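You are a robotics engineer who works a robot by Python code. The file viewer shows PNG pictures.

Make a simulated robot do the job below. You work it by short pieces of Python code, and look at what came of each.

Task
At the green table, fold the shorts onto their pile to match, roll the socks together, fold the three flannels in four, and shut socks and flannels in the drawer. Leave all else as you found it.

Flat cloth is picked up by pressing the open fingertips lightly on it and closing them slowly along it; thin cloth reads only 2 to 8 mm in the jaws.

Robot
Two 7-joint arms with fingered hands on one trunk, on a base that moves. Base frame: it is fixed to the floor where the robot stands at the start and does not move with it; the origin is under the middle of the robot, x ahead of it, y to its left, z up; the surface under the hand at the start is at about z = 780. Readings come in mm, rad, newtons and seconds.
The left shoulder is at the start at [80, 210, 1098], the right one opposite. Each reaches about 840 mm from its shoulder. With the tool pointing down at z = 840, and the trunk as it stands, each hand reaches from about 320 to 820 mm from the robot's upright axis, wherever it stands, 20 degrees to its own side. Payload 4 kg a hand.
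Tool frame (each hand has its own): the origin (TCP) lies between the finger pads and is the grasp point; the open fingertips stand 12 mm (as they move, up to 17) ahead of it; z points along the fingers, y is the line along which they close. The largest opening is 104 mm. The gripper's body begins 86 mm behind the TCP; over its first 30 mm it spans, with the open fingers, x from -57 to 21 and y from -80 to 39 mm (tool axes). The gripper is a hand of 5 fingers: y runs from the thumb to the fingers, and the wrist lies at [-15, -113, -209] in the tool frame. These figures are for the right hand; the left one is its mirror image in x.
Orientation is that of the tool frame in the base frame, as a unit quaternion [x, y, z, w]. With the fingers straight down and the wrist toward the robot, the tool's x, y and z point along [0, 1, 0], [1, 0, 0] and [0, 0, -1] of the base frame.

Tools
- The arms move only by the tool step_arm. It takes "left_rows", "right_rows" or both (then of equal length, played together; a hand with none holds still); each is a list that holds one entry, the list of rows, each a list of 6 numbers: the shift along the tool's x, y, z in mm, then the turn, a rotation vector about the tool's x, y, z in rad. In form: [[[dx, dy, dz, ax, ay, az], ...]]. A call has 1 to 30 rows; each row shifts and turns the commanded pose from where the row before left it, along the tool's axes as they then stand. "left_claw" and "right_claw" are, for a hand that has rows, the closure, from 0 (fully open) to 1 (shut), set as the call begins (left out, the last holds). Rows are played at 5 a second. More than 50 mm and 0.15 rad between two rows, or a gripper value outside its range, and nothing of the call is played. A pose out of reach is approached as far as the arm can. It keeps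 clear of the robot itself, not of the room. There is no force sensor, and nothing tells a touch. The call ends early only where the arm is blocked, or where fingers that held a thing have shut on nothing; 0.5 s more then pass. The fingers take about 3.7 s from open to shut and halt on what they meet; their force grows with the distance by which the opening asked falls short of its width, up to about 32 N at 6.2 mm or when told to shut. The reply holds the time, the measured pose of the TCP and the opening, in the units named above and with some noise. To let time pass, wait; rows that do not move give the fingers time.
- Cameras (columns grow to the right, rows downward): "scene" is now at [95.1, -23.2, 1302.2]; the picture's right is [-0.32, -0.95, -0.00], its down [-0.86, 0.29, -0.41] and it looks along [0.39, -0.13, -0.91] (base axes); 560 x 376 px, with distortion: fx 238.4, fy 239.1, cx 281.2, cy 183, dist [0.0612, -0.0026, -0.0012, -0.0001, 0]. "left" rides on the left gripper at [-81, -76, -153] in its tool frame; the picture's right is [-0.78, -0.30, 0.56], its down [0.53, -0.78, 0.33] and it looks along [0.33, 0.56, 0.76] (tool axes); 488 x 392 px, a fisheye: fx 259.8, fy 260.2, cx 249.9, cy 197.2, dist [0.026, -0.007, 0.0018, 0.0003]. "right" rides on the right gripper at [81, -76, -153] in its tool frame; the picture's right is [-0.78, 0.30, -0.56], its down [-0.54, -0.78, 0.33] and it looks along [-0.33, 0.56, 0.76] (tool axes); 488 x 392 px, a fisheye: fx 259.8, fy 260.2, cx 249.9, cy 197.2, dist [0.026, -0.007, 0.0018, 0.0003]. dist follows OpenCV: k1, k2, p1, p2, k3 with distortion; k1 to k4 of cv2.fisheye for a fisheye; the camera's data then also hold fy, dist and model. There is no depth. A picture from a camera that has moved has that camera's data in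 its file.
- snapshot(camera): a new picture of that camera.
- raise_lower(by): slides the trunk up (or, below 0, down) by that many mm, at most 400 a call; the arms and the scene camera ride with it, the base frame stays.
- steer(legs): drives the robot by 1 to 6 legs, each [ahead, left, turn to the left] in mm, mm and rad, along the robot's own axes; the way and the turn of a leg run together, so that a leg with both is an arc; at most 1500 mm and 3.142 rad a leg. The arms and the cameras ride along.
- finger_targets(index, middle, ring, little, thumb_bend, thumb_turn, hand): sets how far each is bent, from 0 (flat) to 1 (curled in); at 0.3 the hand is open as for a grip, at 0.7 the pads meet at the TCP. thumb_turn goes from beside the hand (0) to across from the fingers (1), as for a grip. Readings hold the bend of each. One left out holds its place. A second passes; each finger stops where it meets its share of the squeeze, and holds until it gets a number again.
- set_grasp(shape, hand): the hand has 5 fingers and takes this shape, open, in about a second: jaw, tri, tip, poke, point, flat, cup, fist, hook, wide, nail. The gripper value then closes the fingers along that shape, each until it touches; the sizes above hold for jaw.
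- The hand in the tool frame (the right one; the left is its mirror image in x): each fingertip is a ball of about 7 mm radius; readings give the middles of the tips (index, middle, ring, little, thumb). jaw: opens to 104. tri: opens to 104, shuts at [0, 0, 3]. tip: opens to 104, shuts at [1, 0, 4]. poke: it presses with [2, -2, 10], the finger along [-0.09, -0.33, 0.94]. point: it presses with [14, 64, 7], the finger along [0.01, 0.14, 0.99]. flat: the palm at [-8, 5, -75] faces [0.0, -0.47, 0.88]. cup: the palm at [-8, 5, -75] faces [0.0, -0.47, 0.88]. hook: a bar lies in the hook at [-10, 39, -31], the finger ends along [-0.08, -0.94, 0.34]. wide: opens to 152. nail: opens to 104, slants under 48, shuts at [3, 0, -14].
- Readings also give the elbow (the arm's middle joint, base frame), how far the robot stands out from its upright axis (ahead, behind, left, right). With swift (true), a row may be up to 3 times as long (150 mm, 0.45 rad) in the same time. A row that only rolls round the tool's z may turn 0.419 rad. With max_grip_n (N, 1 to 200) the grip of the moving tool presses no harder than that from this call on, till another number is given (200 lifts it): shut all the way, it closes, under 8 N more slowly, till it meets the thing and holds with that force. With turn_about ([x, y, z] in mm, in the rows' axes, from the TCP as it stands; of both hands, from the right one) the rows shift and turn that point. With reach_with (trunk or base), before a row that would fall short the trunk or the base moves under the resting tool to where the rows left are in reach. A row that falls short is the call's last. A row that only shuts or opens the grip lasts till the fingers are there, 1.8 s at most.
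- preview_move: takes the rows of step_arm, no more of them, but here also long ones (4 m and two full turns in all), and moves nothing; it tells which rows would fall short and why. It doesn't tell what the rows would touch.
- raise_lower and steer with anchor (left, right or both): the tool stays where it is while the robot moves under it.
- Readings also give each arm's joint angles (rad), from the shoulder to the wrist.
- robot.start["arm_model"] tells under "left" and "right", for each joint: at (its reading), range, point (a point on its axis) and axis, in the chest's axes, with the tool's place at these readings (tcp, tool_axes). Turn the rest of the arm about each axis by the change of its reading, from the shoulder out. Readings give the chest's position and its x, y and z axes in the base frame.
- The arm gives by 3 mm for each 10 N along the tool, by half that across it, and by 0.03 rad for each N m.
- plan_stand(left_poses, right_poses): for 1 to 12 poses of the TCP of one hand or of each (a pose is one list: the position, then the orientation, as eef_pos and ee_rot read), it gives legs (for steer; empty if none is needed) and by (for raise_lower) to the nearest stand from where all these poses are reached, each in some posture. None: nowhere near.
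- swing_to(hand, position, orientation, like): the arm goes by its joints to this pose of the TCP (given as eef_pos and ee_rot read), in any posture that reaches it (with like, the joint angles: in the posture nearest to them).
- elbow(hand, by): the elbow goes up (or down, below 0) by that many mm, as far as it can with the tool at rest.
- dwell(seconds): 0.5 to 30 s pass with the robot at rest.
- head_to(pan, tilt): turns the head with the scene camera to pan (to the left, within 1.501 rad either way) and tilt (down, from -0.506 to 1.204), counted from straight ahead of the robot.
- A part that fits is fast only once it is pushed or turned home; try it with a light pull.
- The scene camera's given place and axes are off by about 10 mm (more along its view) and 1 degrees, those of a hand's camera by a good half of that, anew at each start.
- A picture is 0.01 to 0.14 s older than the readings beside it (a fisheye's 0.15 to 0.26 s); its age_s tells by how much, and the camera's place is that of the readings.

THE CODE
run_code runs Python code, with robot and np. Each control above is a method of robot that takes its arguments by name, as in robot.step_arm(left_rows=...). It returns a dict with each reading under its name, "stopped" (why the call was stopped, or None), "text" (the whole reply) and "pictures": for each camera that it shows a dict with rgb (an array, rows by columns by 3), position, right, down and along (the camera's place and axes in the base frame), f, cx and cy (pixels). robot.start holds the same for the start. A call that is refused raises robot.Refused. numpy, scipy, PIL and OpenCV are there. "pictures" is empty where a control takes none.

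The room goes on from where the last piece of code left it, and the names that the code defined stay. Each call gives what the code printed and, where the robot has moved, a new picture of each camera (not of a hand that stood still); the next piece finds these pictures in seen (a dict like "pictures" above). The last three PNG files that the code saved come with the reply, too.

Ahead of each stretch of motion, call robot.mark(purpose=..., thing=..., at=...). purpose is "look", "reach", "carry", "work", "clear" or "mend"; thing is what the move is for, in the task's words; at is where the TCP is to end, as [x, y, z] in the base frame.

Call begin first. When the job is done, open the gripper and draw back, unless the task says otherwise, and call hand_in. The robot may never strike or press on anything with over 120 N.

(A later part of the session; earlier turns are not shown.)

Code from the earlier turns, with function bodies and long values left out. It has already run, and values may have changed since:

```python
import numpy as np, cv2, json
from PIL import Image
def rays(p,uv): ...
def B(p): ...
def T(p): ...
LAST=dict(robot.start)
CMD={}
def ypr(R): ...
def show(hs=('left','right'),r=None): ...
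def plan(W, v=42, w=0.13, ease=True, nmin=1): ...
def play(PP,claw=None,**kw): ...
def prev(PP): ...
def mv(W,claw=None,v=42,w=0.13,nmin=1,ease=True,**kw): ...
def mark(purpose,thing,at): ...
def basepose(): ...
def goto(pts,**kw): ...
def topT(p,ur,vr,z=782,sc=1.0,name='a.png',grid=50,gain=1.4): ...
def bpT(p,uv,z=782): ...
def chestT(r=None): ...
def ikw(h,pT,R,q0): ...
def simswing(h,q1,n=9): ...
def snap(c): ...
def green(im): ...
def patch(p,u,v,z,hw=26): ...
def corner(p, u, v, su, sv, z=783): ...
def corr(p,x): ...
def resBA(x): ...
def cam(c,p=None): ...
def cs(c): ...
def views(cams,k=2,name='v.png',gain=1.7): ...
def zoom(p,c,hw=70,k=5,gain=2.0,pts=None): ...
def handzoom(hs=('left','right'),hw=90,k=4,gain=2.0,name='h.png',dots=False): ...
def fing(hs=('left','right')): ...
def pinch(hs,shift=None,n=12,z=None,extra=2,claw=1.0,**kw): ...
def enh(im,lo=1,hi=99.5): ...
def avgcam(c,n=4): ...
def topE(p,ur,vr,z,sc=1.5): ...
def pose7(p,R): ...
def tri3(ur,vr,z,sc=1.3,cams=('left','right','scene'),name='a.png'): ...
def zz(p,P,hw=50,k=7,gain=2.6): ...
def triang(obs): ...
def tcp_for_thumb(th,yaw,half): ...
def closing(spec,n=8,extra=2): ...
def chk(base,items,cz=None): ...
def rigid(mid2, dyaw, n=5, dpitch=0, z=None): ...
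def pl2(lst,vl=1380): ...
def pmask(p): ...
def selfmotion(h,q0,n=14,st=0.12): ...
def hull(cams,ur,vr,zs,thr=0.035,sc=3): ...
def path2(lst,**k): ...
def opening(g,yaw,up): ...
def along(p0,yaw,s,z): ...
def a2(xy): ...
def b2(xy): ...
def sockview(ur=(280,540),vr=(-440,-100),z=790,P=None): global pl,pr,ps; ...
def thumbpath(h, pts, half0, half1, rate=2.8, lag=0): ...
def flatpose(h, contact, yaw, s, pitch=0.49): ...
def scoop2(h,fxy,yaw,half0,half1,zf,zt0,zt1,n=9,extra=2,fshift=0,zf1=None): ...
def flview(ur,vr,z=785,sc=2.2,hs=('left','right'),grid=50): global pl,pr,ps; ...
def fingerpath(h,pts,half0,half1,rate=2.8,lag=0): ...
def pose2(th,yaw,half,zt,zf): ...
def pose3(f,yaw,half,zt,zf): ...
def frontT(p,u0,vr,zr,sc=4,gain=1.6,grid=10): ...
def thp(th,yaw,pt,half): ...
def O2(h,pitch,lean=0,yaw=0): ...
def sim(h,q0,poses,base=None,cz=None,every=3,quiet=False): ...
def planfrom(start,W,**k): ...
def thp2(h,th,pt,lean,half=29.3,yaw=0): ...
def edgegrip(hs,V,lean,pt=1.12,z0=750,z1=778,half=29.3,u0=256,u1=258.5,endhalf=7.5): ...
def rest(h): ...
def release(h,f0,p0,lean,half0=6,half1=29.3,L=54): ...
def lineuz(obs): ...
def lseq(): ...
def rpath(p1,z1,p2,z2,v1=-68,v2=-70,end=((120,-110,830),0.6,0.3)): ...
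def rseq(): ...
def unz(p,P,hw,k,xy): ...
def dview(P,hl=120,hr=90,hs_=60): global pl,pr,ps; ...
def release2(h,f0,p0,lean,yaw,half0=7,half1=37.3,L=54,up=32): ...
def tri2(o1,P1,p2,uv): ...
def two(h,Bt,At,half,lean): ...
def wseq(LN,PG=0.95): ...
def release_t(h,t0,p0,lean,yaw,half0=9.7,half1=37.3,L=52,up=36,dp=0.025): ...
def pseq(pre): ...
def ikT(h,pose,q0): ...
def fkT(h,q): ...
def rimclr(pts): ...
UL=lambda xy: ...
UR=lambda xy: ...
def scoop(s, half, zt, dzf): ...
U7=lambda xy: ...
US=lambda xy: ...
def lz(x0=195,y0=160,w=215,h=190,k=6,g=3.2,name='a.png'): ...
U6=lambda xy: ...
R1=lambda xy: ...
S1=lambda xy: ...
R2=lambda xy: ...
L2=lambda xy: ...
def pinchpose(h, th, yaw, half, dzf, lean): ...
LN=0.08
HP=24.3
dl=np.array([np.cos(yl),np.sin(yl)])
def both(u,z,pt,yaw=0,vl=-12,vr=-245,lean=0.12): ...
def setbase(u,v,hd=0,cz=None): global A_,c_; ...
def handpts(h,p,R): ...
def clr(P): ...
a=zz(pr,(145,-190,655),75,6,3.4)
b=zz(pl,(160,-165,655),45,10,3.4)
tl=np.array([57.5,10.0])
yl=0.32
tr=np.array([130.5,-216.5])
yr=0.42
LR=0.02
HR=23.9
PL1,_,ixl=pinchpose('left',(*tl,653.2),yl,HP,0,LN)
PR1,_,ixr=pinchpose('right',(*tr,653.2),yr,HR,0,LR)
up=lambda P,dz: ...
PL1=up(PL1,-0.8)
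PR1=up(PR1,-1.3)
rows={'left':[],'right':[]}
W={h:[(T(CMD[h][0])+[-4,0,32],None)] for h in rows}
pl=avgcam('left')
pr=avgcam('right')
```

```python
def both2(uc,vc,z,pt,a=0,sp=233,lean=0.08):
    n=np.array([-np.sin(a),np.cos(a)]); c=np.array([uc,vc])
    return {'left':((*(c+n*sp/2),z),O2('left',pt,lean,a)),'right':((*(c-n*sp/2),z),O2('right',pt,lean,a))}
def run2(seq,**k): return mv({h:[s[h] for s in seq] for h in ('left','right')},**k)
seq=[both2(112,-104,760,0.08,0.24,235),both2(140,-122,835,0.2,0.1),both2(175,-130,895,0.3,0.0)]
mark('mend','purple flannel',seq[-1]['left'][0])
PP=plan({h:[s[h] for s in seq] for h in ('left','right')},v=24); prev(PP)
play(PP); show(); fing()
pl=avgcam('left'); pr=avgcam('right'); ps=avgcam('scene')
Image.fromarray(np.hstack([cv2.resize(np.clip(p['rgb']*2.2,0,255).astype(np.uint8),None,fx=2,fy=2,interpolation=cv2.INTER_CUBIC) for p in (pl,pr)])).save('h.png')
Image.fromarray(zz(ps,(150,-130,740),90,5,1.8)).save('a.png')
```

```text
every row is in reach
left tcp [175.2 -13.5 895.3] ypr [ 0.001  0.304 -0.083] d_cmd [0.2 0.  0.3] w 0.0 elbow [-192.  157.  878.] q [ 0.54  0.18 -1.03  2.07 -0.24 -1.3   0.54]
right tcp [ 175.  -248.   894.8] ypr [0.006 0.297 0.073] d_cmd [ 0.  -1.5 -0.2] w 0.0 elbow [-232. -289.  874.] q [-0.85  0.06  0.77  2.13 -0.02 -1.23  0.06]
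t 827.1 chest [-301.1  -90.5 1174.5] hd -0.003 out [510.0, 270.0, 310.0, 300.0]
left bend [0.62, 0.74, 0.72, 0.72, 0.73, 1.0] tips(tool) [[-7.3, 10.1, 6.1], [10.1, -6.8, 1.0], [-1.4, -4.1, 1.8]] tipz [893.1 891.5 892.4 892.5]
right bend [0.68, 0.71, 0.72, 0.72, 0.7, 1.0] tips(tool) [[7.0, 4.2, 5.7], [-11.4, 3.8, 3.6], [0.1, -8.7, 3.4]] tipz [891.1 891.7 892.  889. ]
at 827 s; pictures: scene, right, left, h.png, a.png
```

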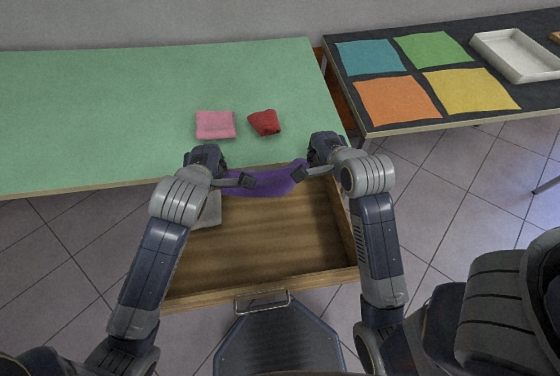

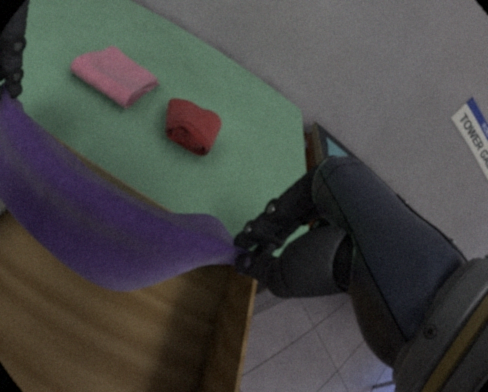

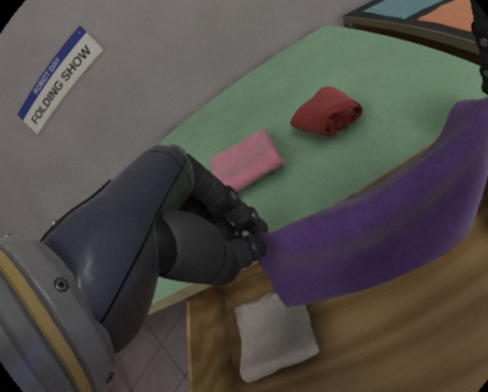

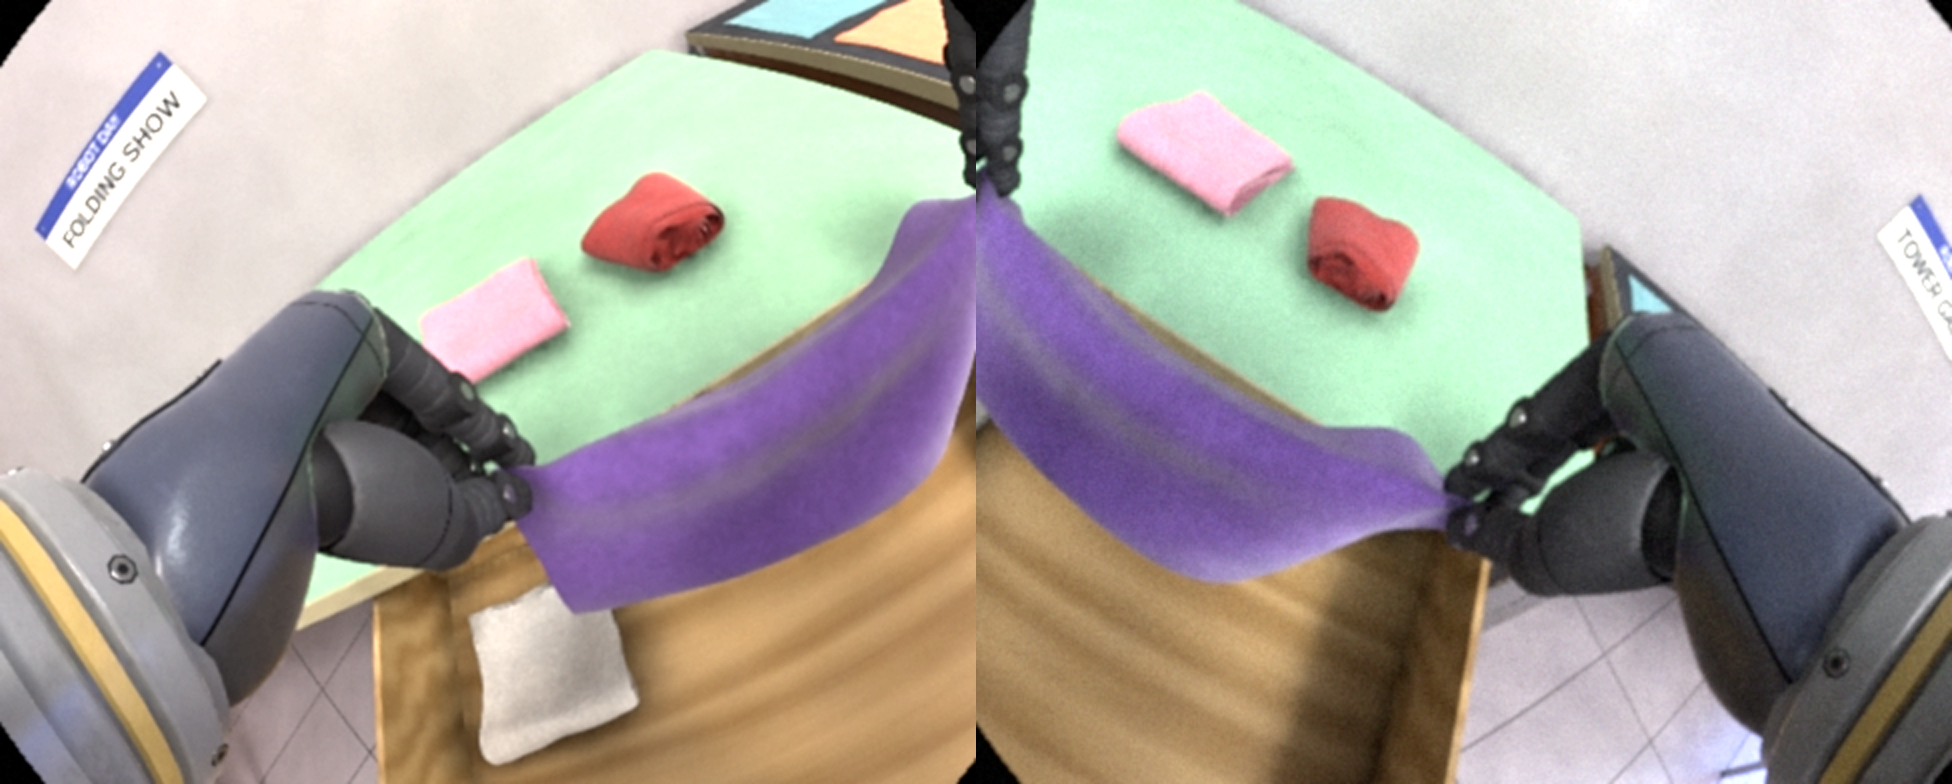

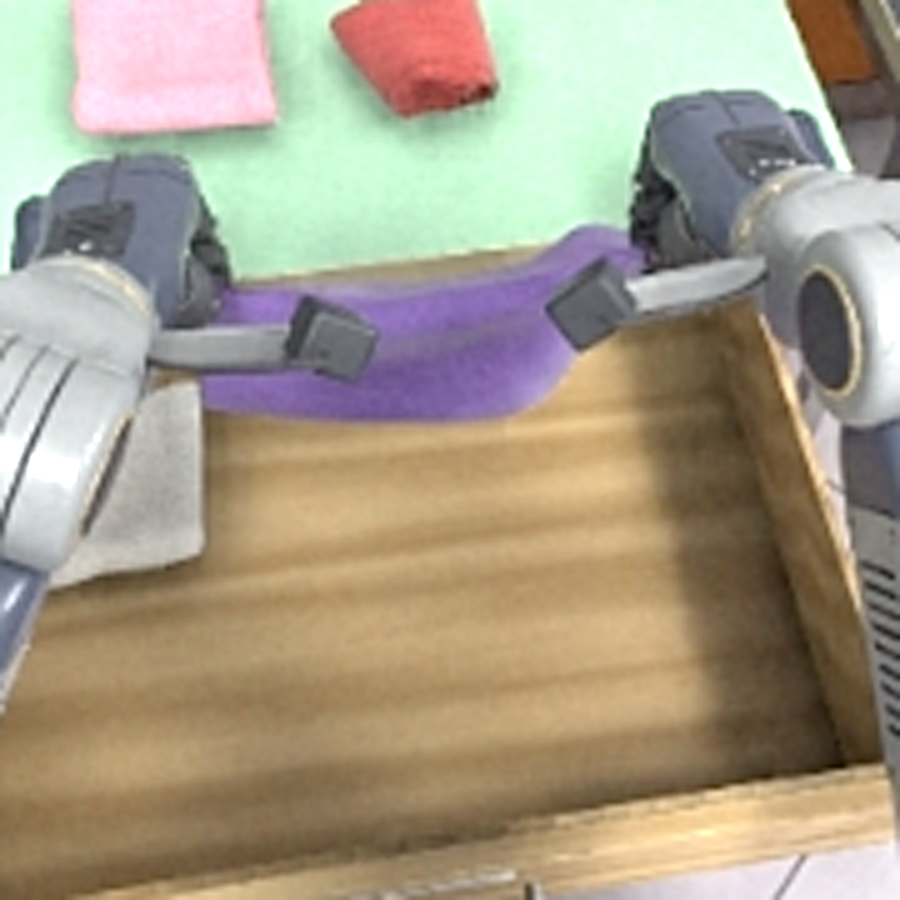

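```python
SZ=lambda xy: unz(ps,(150,-130,740),90,5,xy)
print('lowleft',triang([(pl,np.array([578,612])/2),(ps,SZ((205,410)))]))
def onplane_u(p,uv,u):
    d=T(rays(p,[uv])[0]); o=T(p['position']); return np.round(o+d*(u-o[0])/d[0])
for u in (150,165,180,195):
    print(u,'S',[onplane_u(ps,SZ(xy),u).tolist() for xy in ((205,410),(400,422),(520,410),(570,365))],'L',[onplane_u(pl,np.array(xy)/2,u).tolist() for xy in ((578,612),(760,565),(930,470))],'R',[onplane_u(pr,np.array(xy)/2,u).tolist() for xy in ((1050-976,490),(1220-976,582),(1380-976,535))])
```

```text
lowleft (array([165.2,   6.3, 798.6]), [0.1, 0.0])
150 S [[150.0, 1.0, 823.0], [150.0, -102.0, 782.0], [150.0, -172.0, 777.0], [150.0, -200.0, 820.0]] L [[150.0, -6.0, 830.0], [150.0, -82.0, 787.0], [150.0, -180.0, 772.0]] R [[150.0, -80.0, 753.0], [150.0, -183.0, 772.0], [150.0, -220.0, 882.0]]
165 S [[165.0, 6.0, 799.0], [165.0, -101.0, 756.0], [165.0, -175.0, 751.0], [165.0, -204.0, 796.0]] L [[165.0, 6.0, 799.0], [165.0, -82.0, 750.0], [165.0, -196.0, 733.0]] R [[165.0, -64.0, 709.0], [165.0, -184.0, 731.0], [165.0, -227.0, 858.0]]
180 S [[180.0, 11.0, 774.0], [180.0, -101.0, 729.0], [180.0, -178.0, 724.0], [180.0, -208.0, 771.0]] L [[180.0, 18.0, 769.0], [180.0, -82.0, 713.0], [180.0, -212.0, 693.0]] R [[180.0, -49.0, 666.0], [180.0, -185.0, 691.0], [180.0, -234.0, 835.0]]
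195 S [[195.0, 16.0, 750.0], [195.0, -101.0, 703.0], [195.0, -180.0, 698.0], [195.0, -212.0, 746.0]] L [[195.0, 29.0, 738.0], [195.0, -83.0, 675.0], [195.0, -227.0, 654.0]] R [[195.0, -33.0, 622.0], [195.0, -186.0, 650.0], [195.0, -241.0, 812.0]]
at 827 s; pictures: none, as the robot has not moved
```

```python
seq=[both2(165,-130,890,-0.15),both2(150,-130,880,-0.62)]
PP=plan({h:[s[h] for s in seq] for h in ('left','right')},v=24,w=0.12)
for h in PP: print(sim(h,LAST[h+'_joint angles'],PP[h],every=4)[1:])
if prev(PP):
    mark('look','purple flannel',seq[-1]['left'][0])
    play(PP); show(); fing()
    pl=avgcam('left'); pr=avgcam('right'); ps=avgcam('scene')
    Image.fromarray(np.hstack([cv2.resize(np.clip(p['rgb']*2.6,0,255).astype(np.uint8),None,fx=2,fy=2,interpolation=cv2.INTER_CUBIC) for p in (pl,pr)])).save('h.png')
    Image.fromarray(zz(ps,(150,-130,740),90,5,1.8)).save('a.png')
```

```text
left 3 [167. -14. 891.] [ 0.36  0.54 -0.88  1.91  0.16 -1.71  0.66] el [-93. 185. 911.] e 0.0 m 0.3
   left 7 [155. -14. 884.] [ 0.23  0.75 -0.72  1.6   0.5  -1.96  0.68] el [-36. 177. 945.] e 0.0 m 0.04
   left 9 [150. -14. 880.] [ 0.29  0.87 -0.85  1.47  0.72 -1.96  0.76] el [-15. 197. 970.] e 0.0 m 0.05
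(np.float64(0.04), np.float64(0.0))
   right 3 [ 167. -247.  891.] [-0.71  0.45  0.76  1.97 -0.19 -1.7  -0.15] el [-143. -213.  898.] e 0.0 m 0.31
   right 7 [ 155. -247.  884.] [-0.7   0.82  0.94  1.65 -0.6  -1.95 -0.36] el [ -72. -151.  962.] e 0.0 m 0.06
   right 9 [ 150. -246.  880.] [-0.7   0.93  1.03  1.52 -0.77 -1.97 -0.42] el [ -54. -136.  988.] e 0.0 m 0.04
(np.float64(0.04), np.float64(0.0))
every row is in reach
left tcp [150.2 -13.9 880.4] ypr [-0.006 -0.62  -0.081] d_cmd [ 0.2 -0.4  0.4] w 0.0 elbow [-24. 177. 956.] q [ 0.22  0.8  -0.72  1.49  0.61 -2.01  0.69]
right tcp [ 149.7 -248.3  880.2] ypr [-0.004 -0.624  0.071] d_cmd [-0.3 -1.8  0.2] w 0.0 elbow [ -57. -151.  974.] q [-0.66  0.88  0.94  1.54 -0.69 -2.01 -0.37]
t 830.5 chest [-299.6  -90.  1175.1] hd -0.003 out [540.0, 270.0, 340.0, 300.0]
left bend [0.63, 0.74, 0.72, 0.72, 0.72, 1.0] tips(tool) [[-6.7, 9.0, 5.5], [10.1, -6.8, 1.0], [-1.4, -4.1, 1.8]] tipz [871.1 882.9 877.9 881.4]
right bend [0.69, 0.71, 0.72, 0.72, 0.7, 1.0] tips(tool) [[7.0, 4.2, 5.7], [-9.9, 2.8, 4.8], [0.1, -8.7, 3.4]] tipz [873.5 874.1 878.5 882.5]
at 831 s; pictures: scene, right, left, h.png, a.png
```

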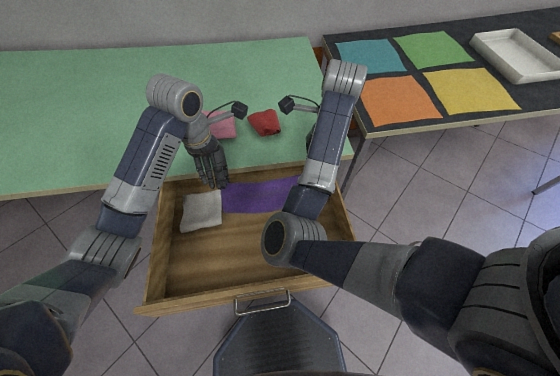

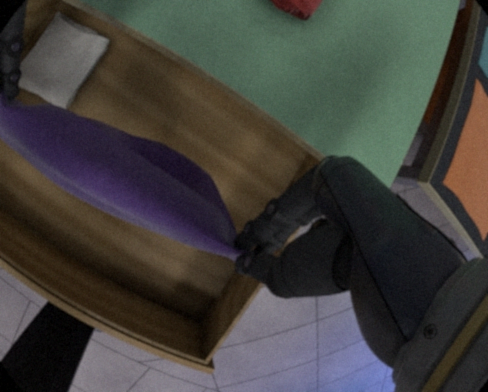

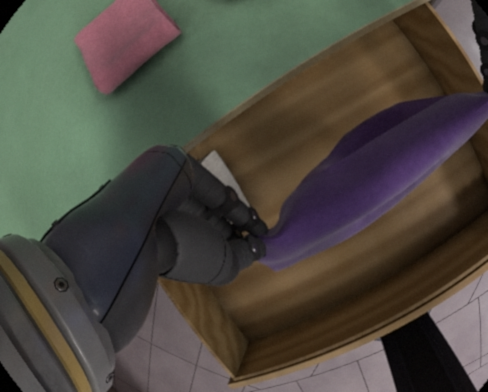

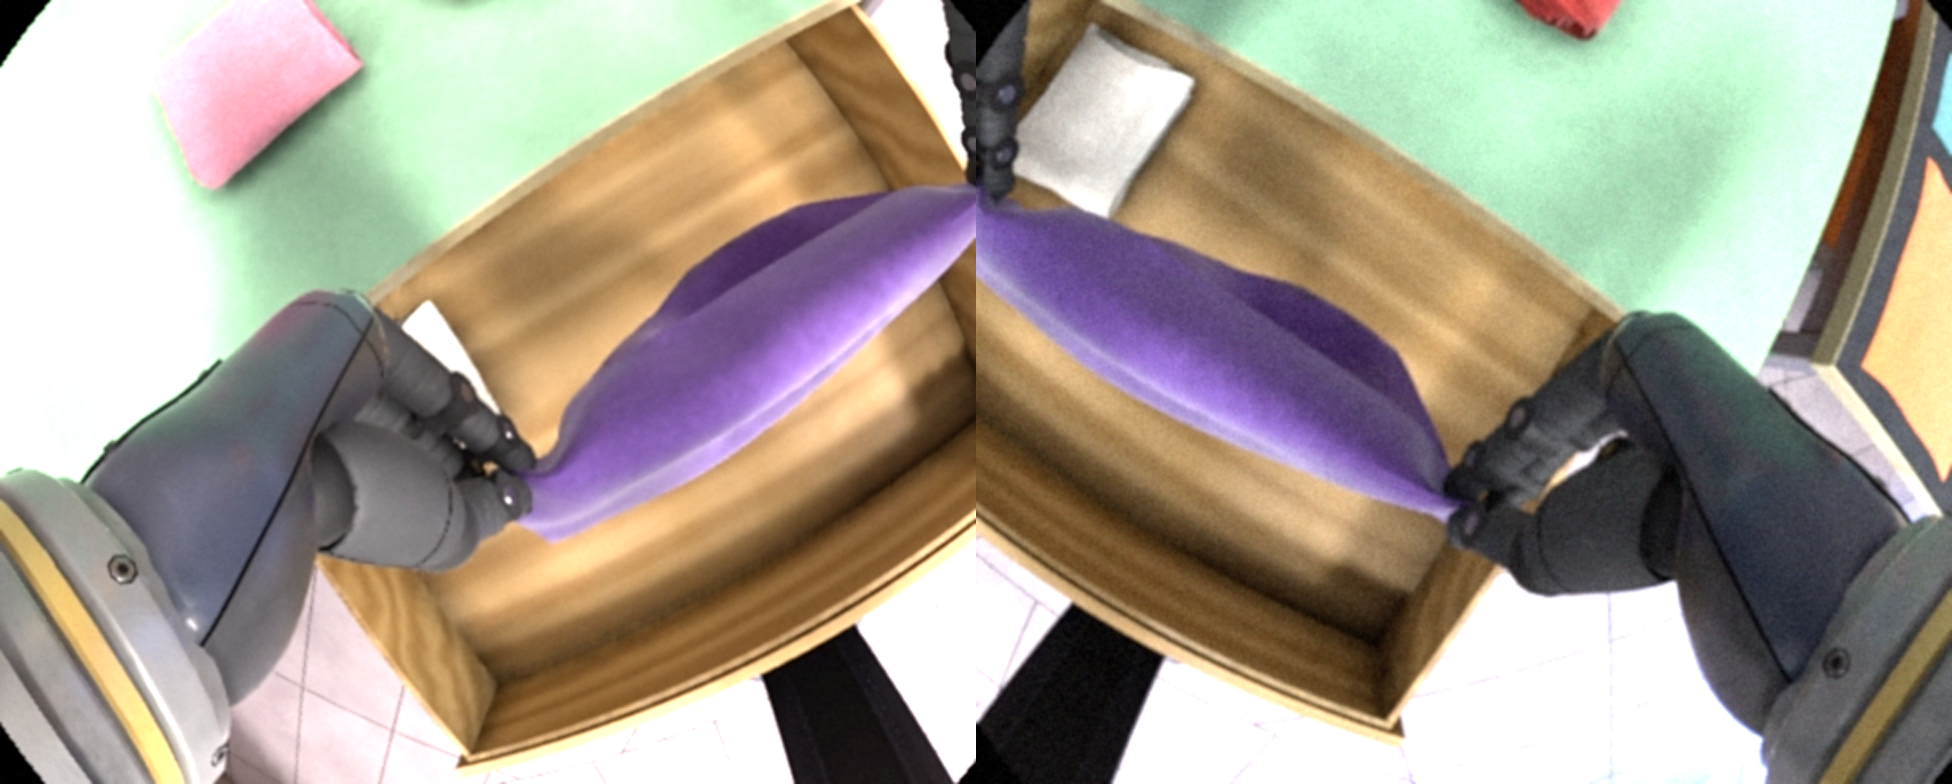

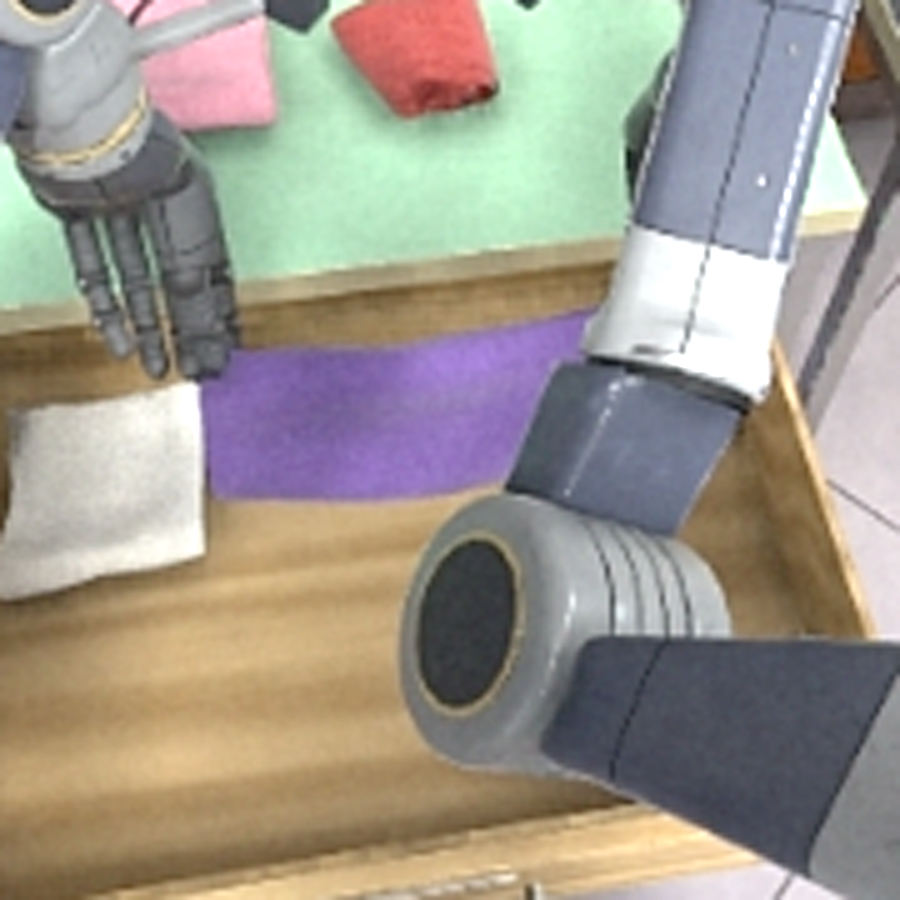

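```python
pl=avgcam('left',8); pr=avgcam('right',8)
def crop(p,x0,y0,w,h,k,g):
    im=np.clip((p['rgb'][y0:y0+h,x0:x0+w].astype(float)/255*g)**0.75,0,1); return cv2.resize((im*255).astype(np.uint8),None,fx=k,fy=k,interpolation=cv2.INTER_CUBIC)
Image.fromarray(crop(pl,240,70,248,215,5,3.0)).save('a.png'); Image.fromarray(crop(pr,0,70,260,215,5,3.4)).save('b.png')
for a in ((690,270),(740,235),(800,205),(850,197)):
    best=min(((triang([(pl,np.array(a)/2),(pr,np.array(b)/2)]),b) for b in [np.array(p)+(np.array(q)-np.array(p))*s-[976,0] for p,q in (((1220,270),(1300,288)),((1300,288),(1395,350)),((1395,350),(1440,460))) for s in np.linspace(0,1,20)]),key=lambda x:sum(x[0][1]))
    print(a,best)
```

```text
(690, 270) ((array([ 179.4, -137.6,  713. ]), [0.9, 0.9]), array([324., 288.]))
(740, 235) ((array([ 180.7, -149.1,  814.9]), [1.1, 1.1]), array([324., 288.]))
(800, 205) ((array([ 178.6, -187.8,  803.1]), [0.0, 0.0]), array([394.        , 333.68421053]))
(850, 197) ((array([ 169.2, -214.5,  803.4]), [0.3, 0.3]), array([430.84210526, 378.94736842]))
at 831 s; pictures: a.png, b.png
```

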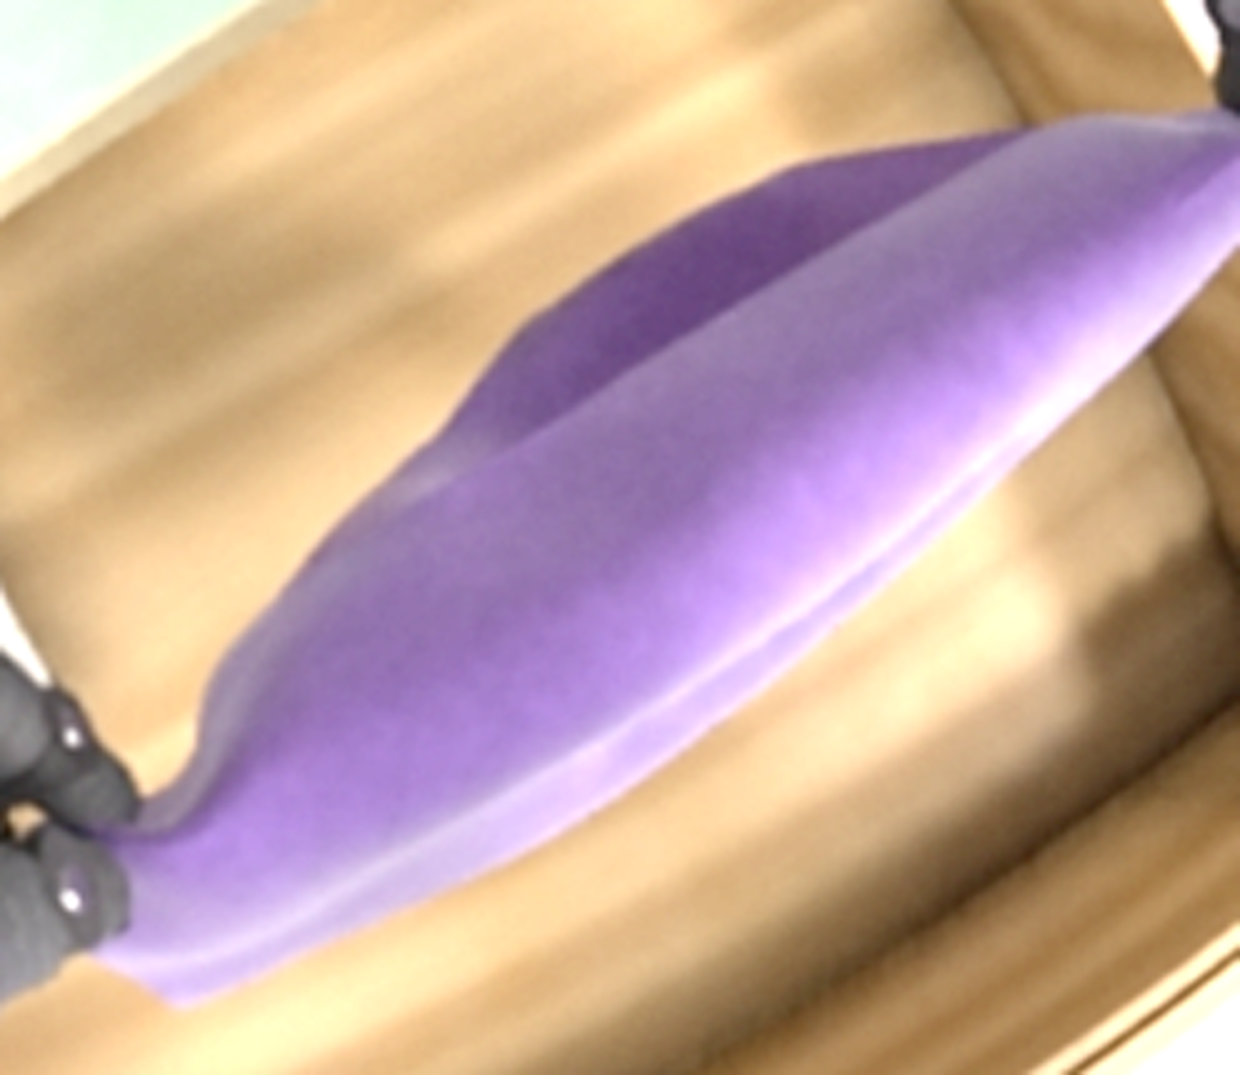

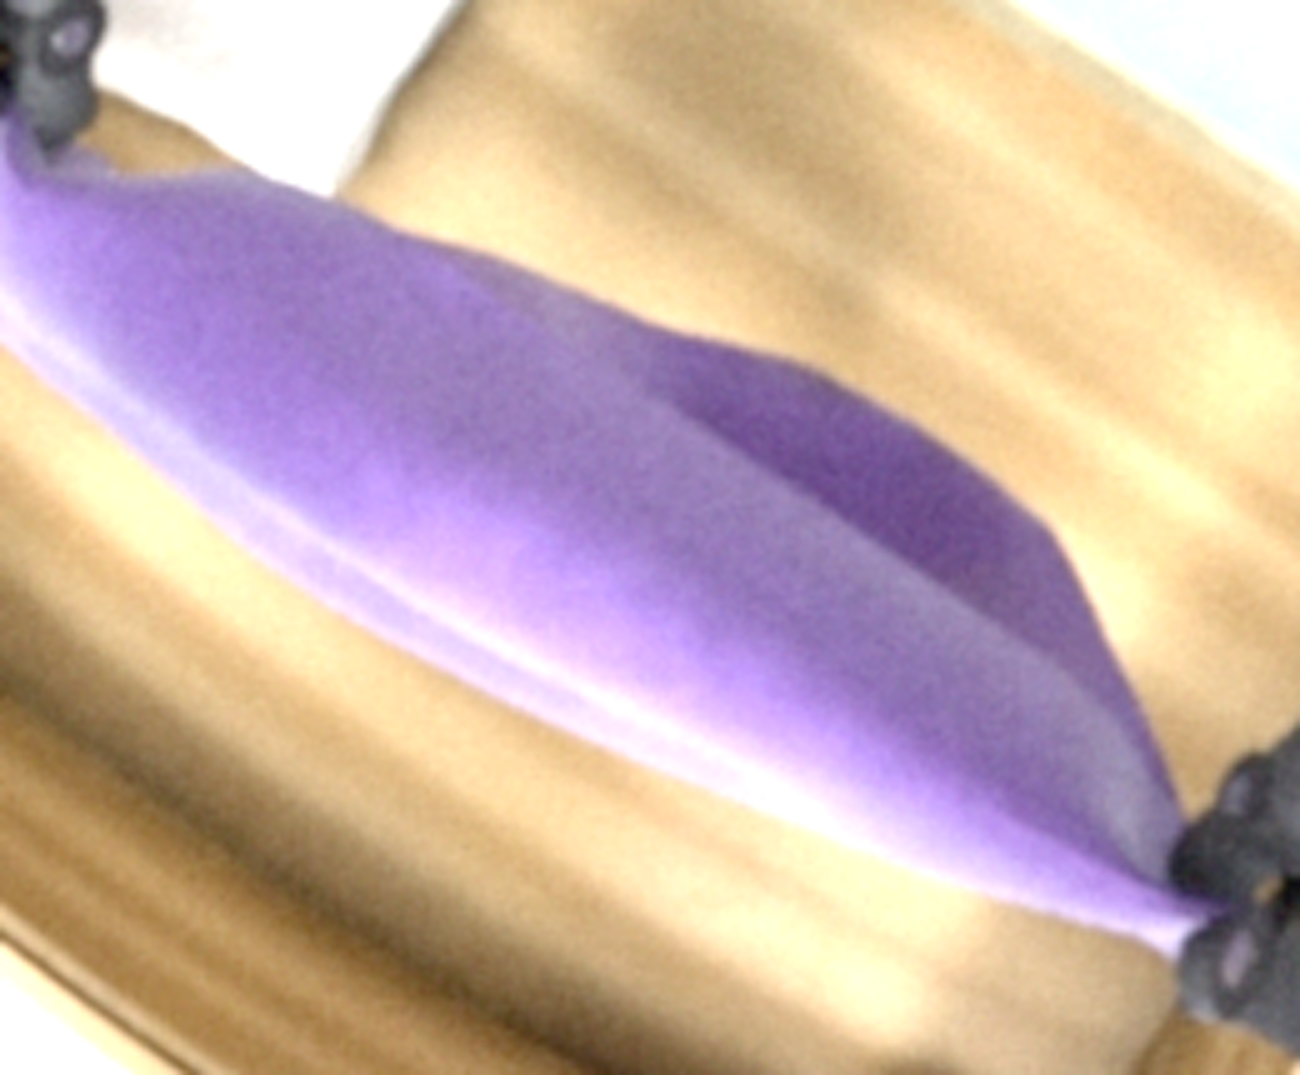

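```python
seq=[both2(178,-133,850,-0.2,sp=236),both2(188,-135,790,0.15,sp=237),both2(165,-135,750,0.25,sp=237),both2(125,-135,712,0.3,sp=237)]
PP=plan({h:[s[h] for s in seq] for h in ('left','right')},v=20,w=0.12)
for h in PP: print(sim(h,LAST[h+'_joint angles'],PP[h],every=5)[1:])
if prev(PP):
    mark('mend','purple flannel',seq[-1]['left'][0])
    play(PP); show(); fing()
    pl=avgcam('left'); pr=avgcam('right'); ps=avgcam('scene')
    Image.fromarray(np.hstack([cv2.resize(np.clip(p['rgb']*2.6,0,255).astype(np.uint8),None,fx=2,fy=2,interpolation=cv2.INTER_CUBIC) for p in (pl,pr)])).save('h.png')
    Image.fromarray(zz(ps,(150,-130,680),80,6,1.8)).save('a.png')
```

```text
left 4 [181. -15. 842.] [ 0.39  0.53 -0.92  1.76  0.2  -1.6   0.66] el [-97. 188. 909.] e 0.0 m 0.41
   left 9 [169. -16. 755.] [ 0.73 -0.15 -1.03  1.75 -0.35 -0.81  0.38] el [-275.   96.  880.] e 0.1 m 0.81
   left 13 [125. -17. 712.] [ 0.64 -0.44 -0.76  1.72 -0.4  -0.45  0.22] el [-342.   49.  909.] e 0.0 m 0.72
(np.float64(0.03), np.float64(0.1))
   right 4 [ 181. -252.  842.] [-0.91  0.58  1.13  1.81 -0.32 -1.56 -0.34] el [-140. -164.  920.] e 0.0 m 0.44
   right 9 [ 169. -254.  755.] [-1.32 -0.33  0.99  1.81 -0.04 -0.79  0.52] el [-265. -400.  896.] e 0.0 m 0.54
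   right 13 [ 125. -254.  712.] [-1.06 -0.48  0.58  1.77 -0.38 -0.56  0.9 ] el [-307. -426.  917.] e 0.0 m 0.68
(np.float64(0.04), np.float64(0.3))
every row is in reach
left tcp [124.6 -16.6 711.6] ypr [ 0.005  0.296 -0.083] d_cmd [-0.4 -0.1 -0.4] w 0.0 elbow [-342.   48.  909.] q [ 0.64 -0.43 -0.76  1.71 -0.4  -0.46  0.22]
right tcp [ 123.9 -256.9  711.5] ypr [0.008 0.293 0.074] d_cmd [-1.1 -3.4 -0.5] w 0.0 elbow [-289. -124.  942.] q [-1.86  0.63  2.44  1.78  0.49 -0.68 -1.11]
t 834.3 chest [-301.6  -90.2 1175.7] hd -0.003 out [460.0, 270.0, 300.0, 300.0]
left bend [0.62, 0.74, 0.72, 0.72, 0.73, 1.0] tips(tool) [[-7.2, 9.4, 6.8], [10.1, -6.8, 1.0], [-0.6, -2.9, 1.8]] tipz [708.4 707.9 708.7 709.1]
right bend [0.68, 0.71, 0.72, 0.72, 0.7, 1.0] tips(tool) [[7.0, 4.2, 5.7], [-9.9, 2.8, 4.8], [-1.3, -7.7, 3.8]] tipz [707.8 707.  708.7 705.6]
at 834 s; pictures: scene, right, left, h.png, a.png
```

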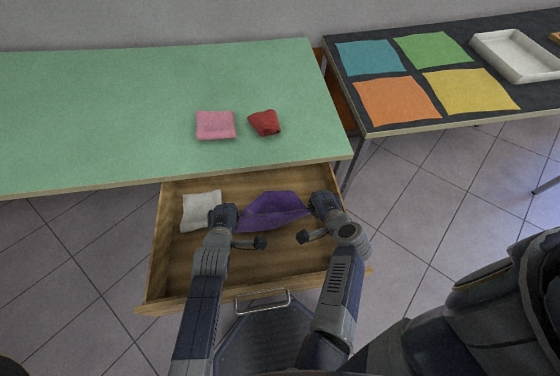

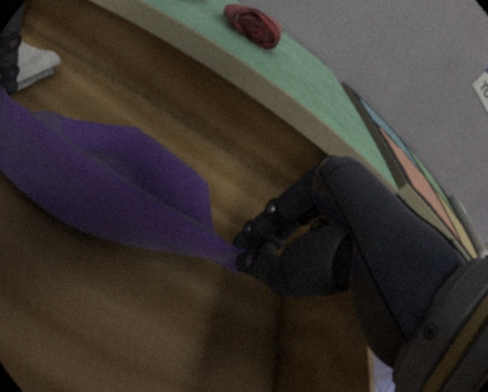

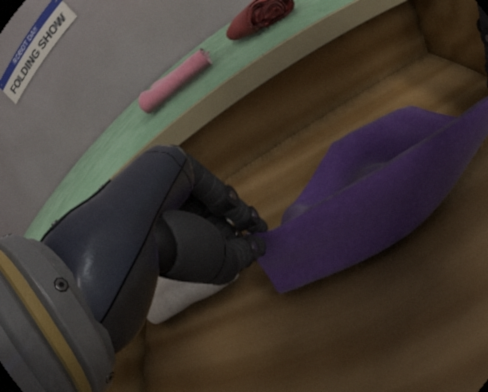

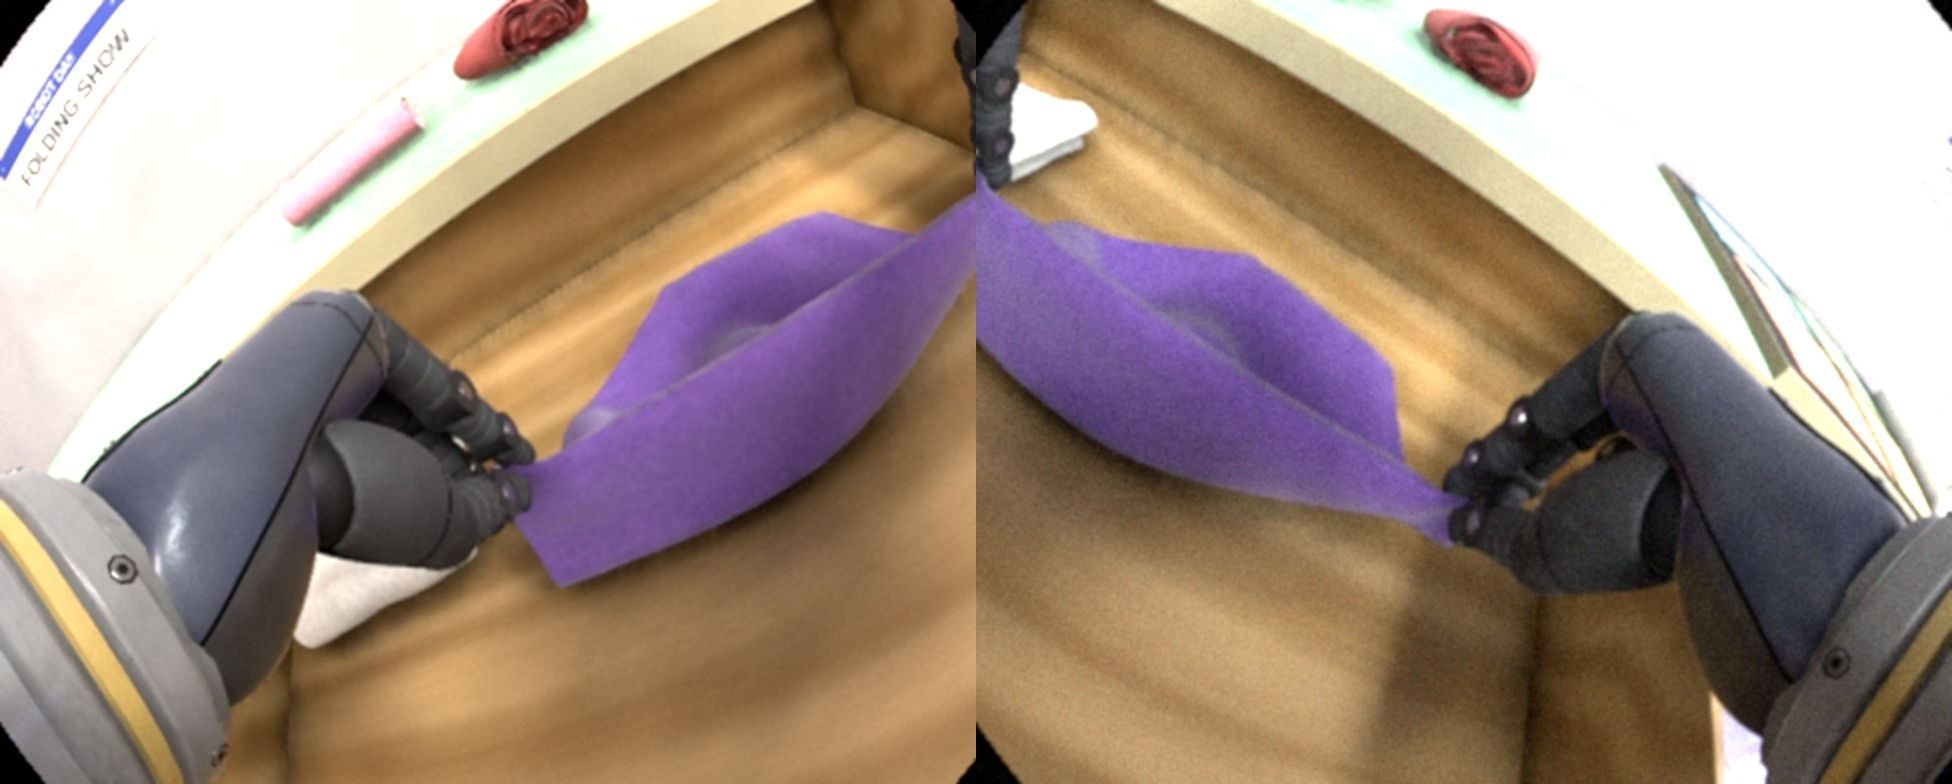

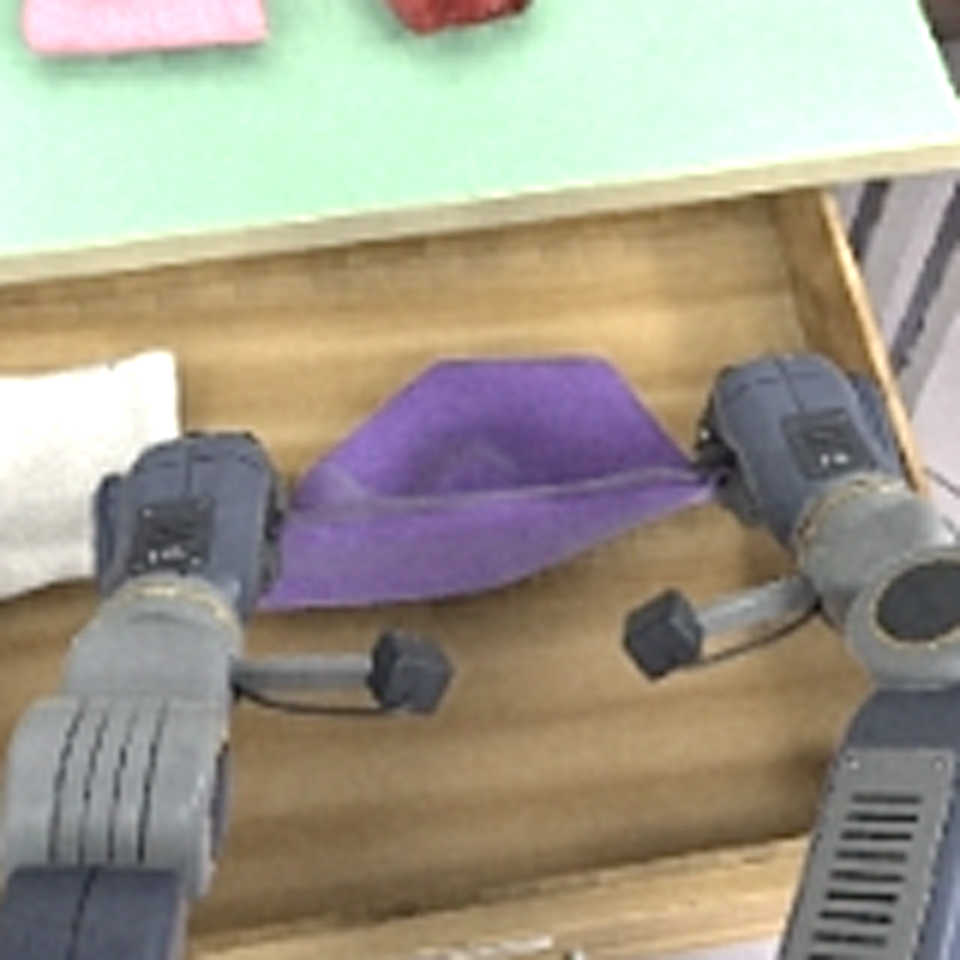

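```python
pl=avgcam('left',8); pr=avgcam('right',8); ps=avgcam('scene',8)
SZ=lambda xy: unz(ps,(150,-130,680),80,6,xy); Lh=lambda xy: np.array(xy)/2; Rh=lambda xy: np.array([xy[0]-976,xy[1]])/2
print('far left',triang([(pl,Lh((665,288))),(pr,Rh((1250,257))),(ps,SZ((440,362)))]))
print('far right',triang([(pl,Lh((822,212))),(pr,Rh((1390,365))),(ps,SZ((605,358)))]))
print('left start',triang([(pl,Lh((575,420))),(pr,Rh((1075,222))),(ps,SZ((318,465)))]))
print('bump',triang([(pl,Lh((745,330))),(pr,Rh((1215,322))),(ps,SZ((485,445)))]))
print('belly left',triang([(pl,Lh((562,585))),(ps,SZ((250,610)))]))
Image.fromarray(crop(pl,240,85,248,220,5,3.0)).save('a.png'); Image.fromarray(crop(pr,0,80,260,215,5,3.4)).save('b.png')
Image.fromarray(zz(ps,(170,-135,670),45,11,2.4)).save('c.png')
```

```text
far left (array([ 243.2, -115.8,  656.4]), [0.5, 1.9, 0.6])
far right (array([ 232. , -216.9,  653. ]), [1.8, 1.1, 0.7])
left start (array([176. , -41.6, 671.7]), [0.7, 3.1, 1.0])
bump (array([ 178.6, -132.6,  663.3]), [2.0, 4.0, 1.5])
belly left (array([120.2,   2.6, 631.2]), [3.0, 0.9])
at 834 s; pictures: a.png, b.png, c.png
```

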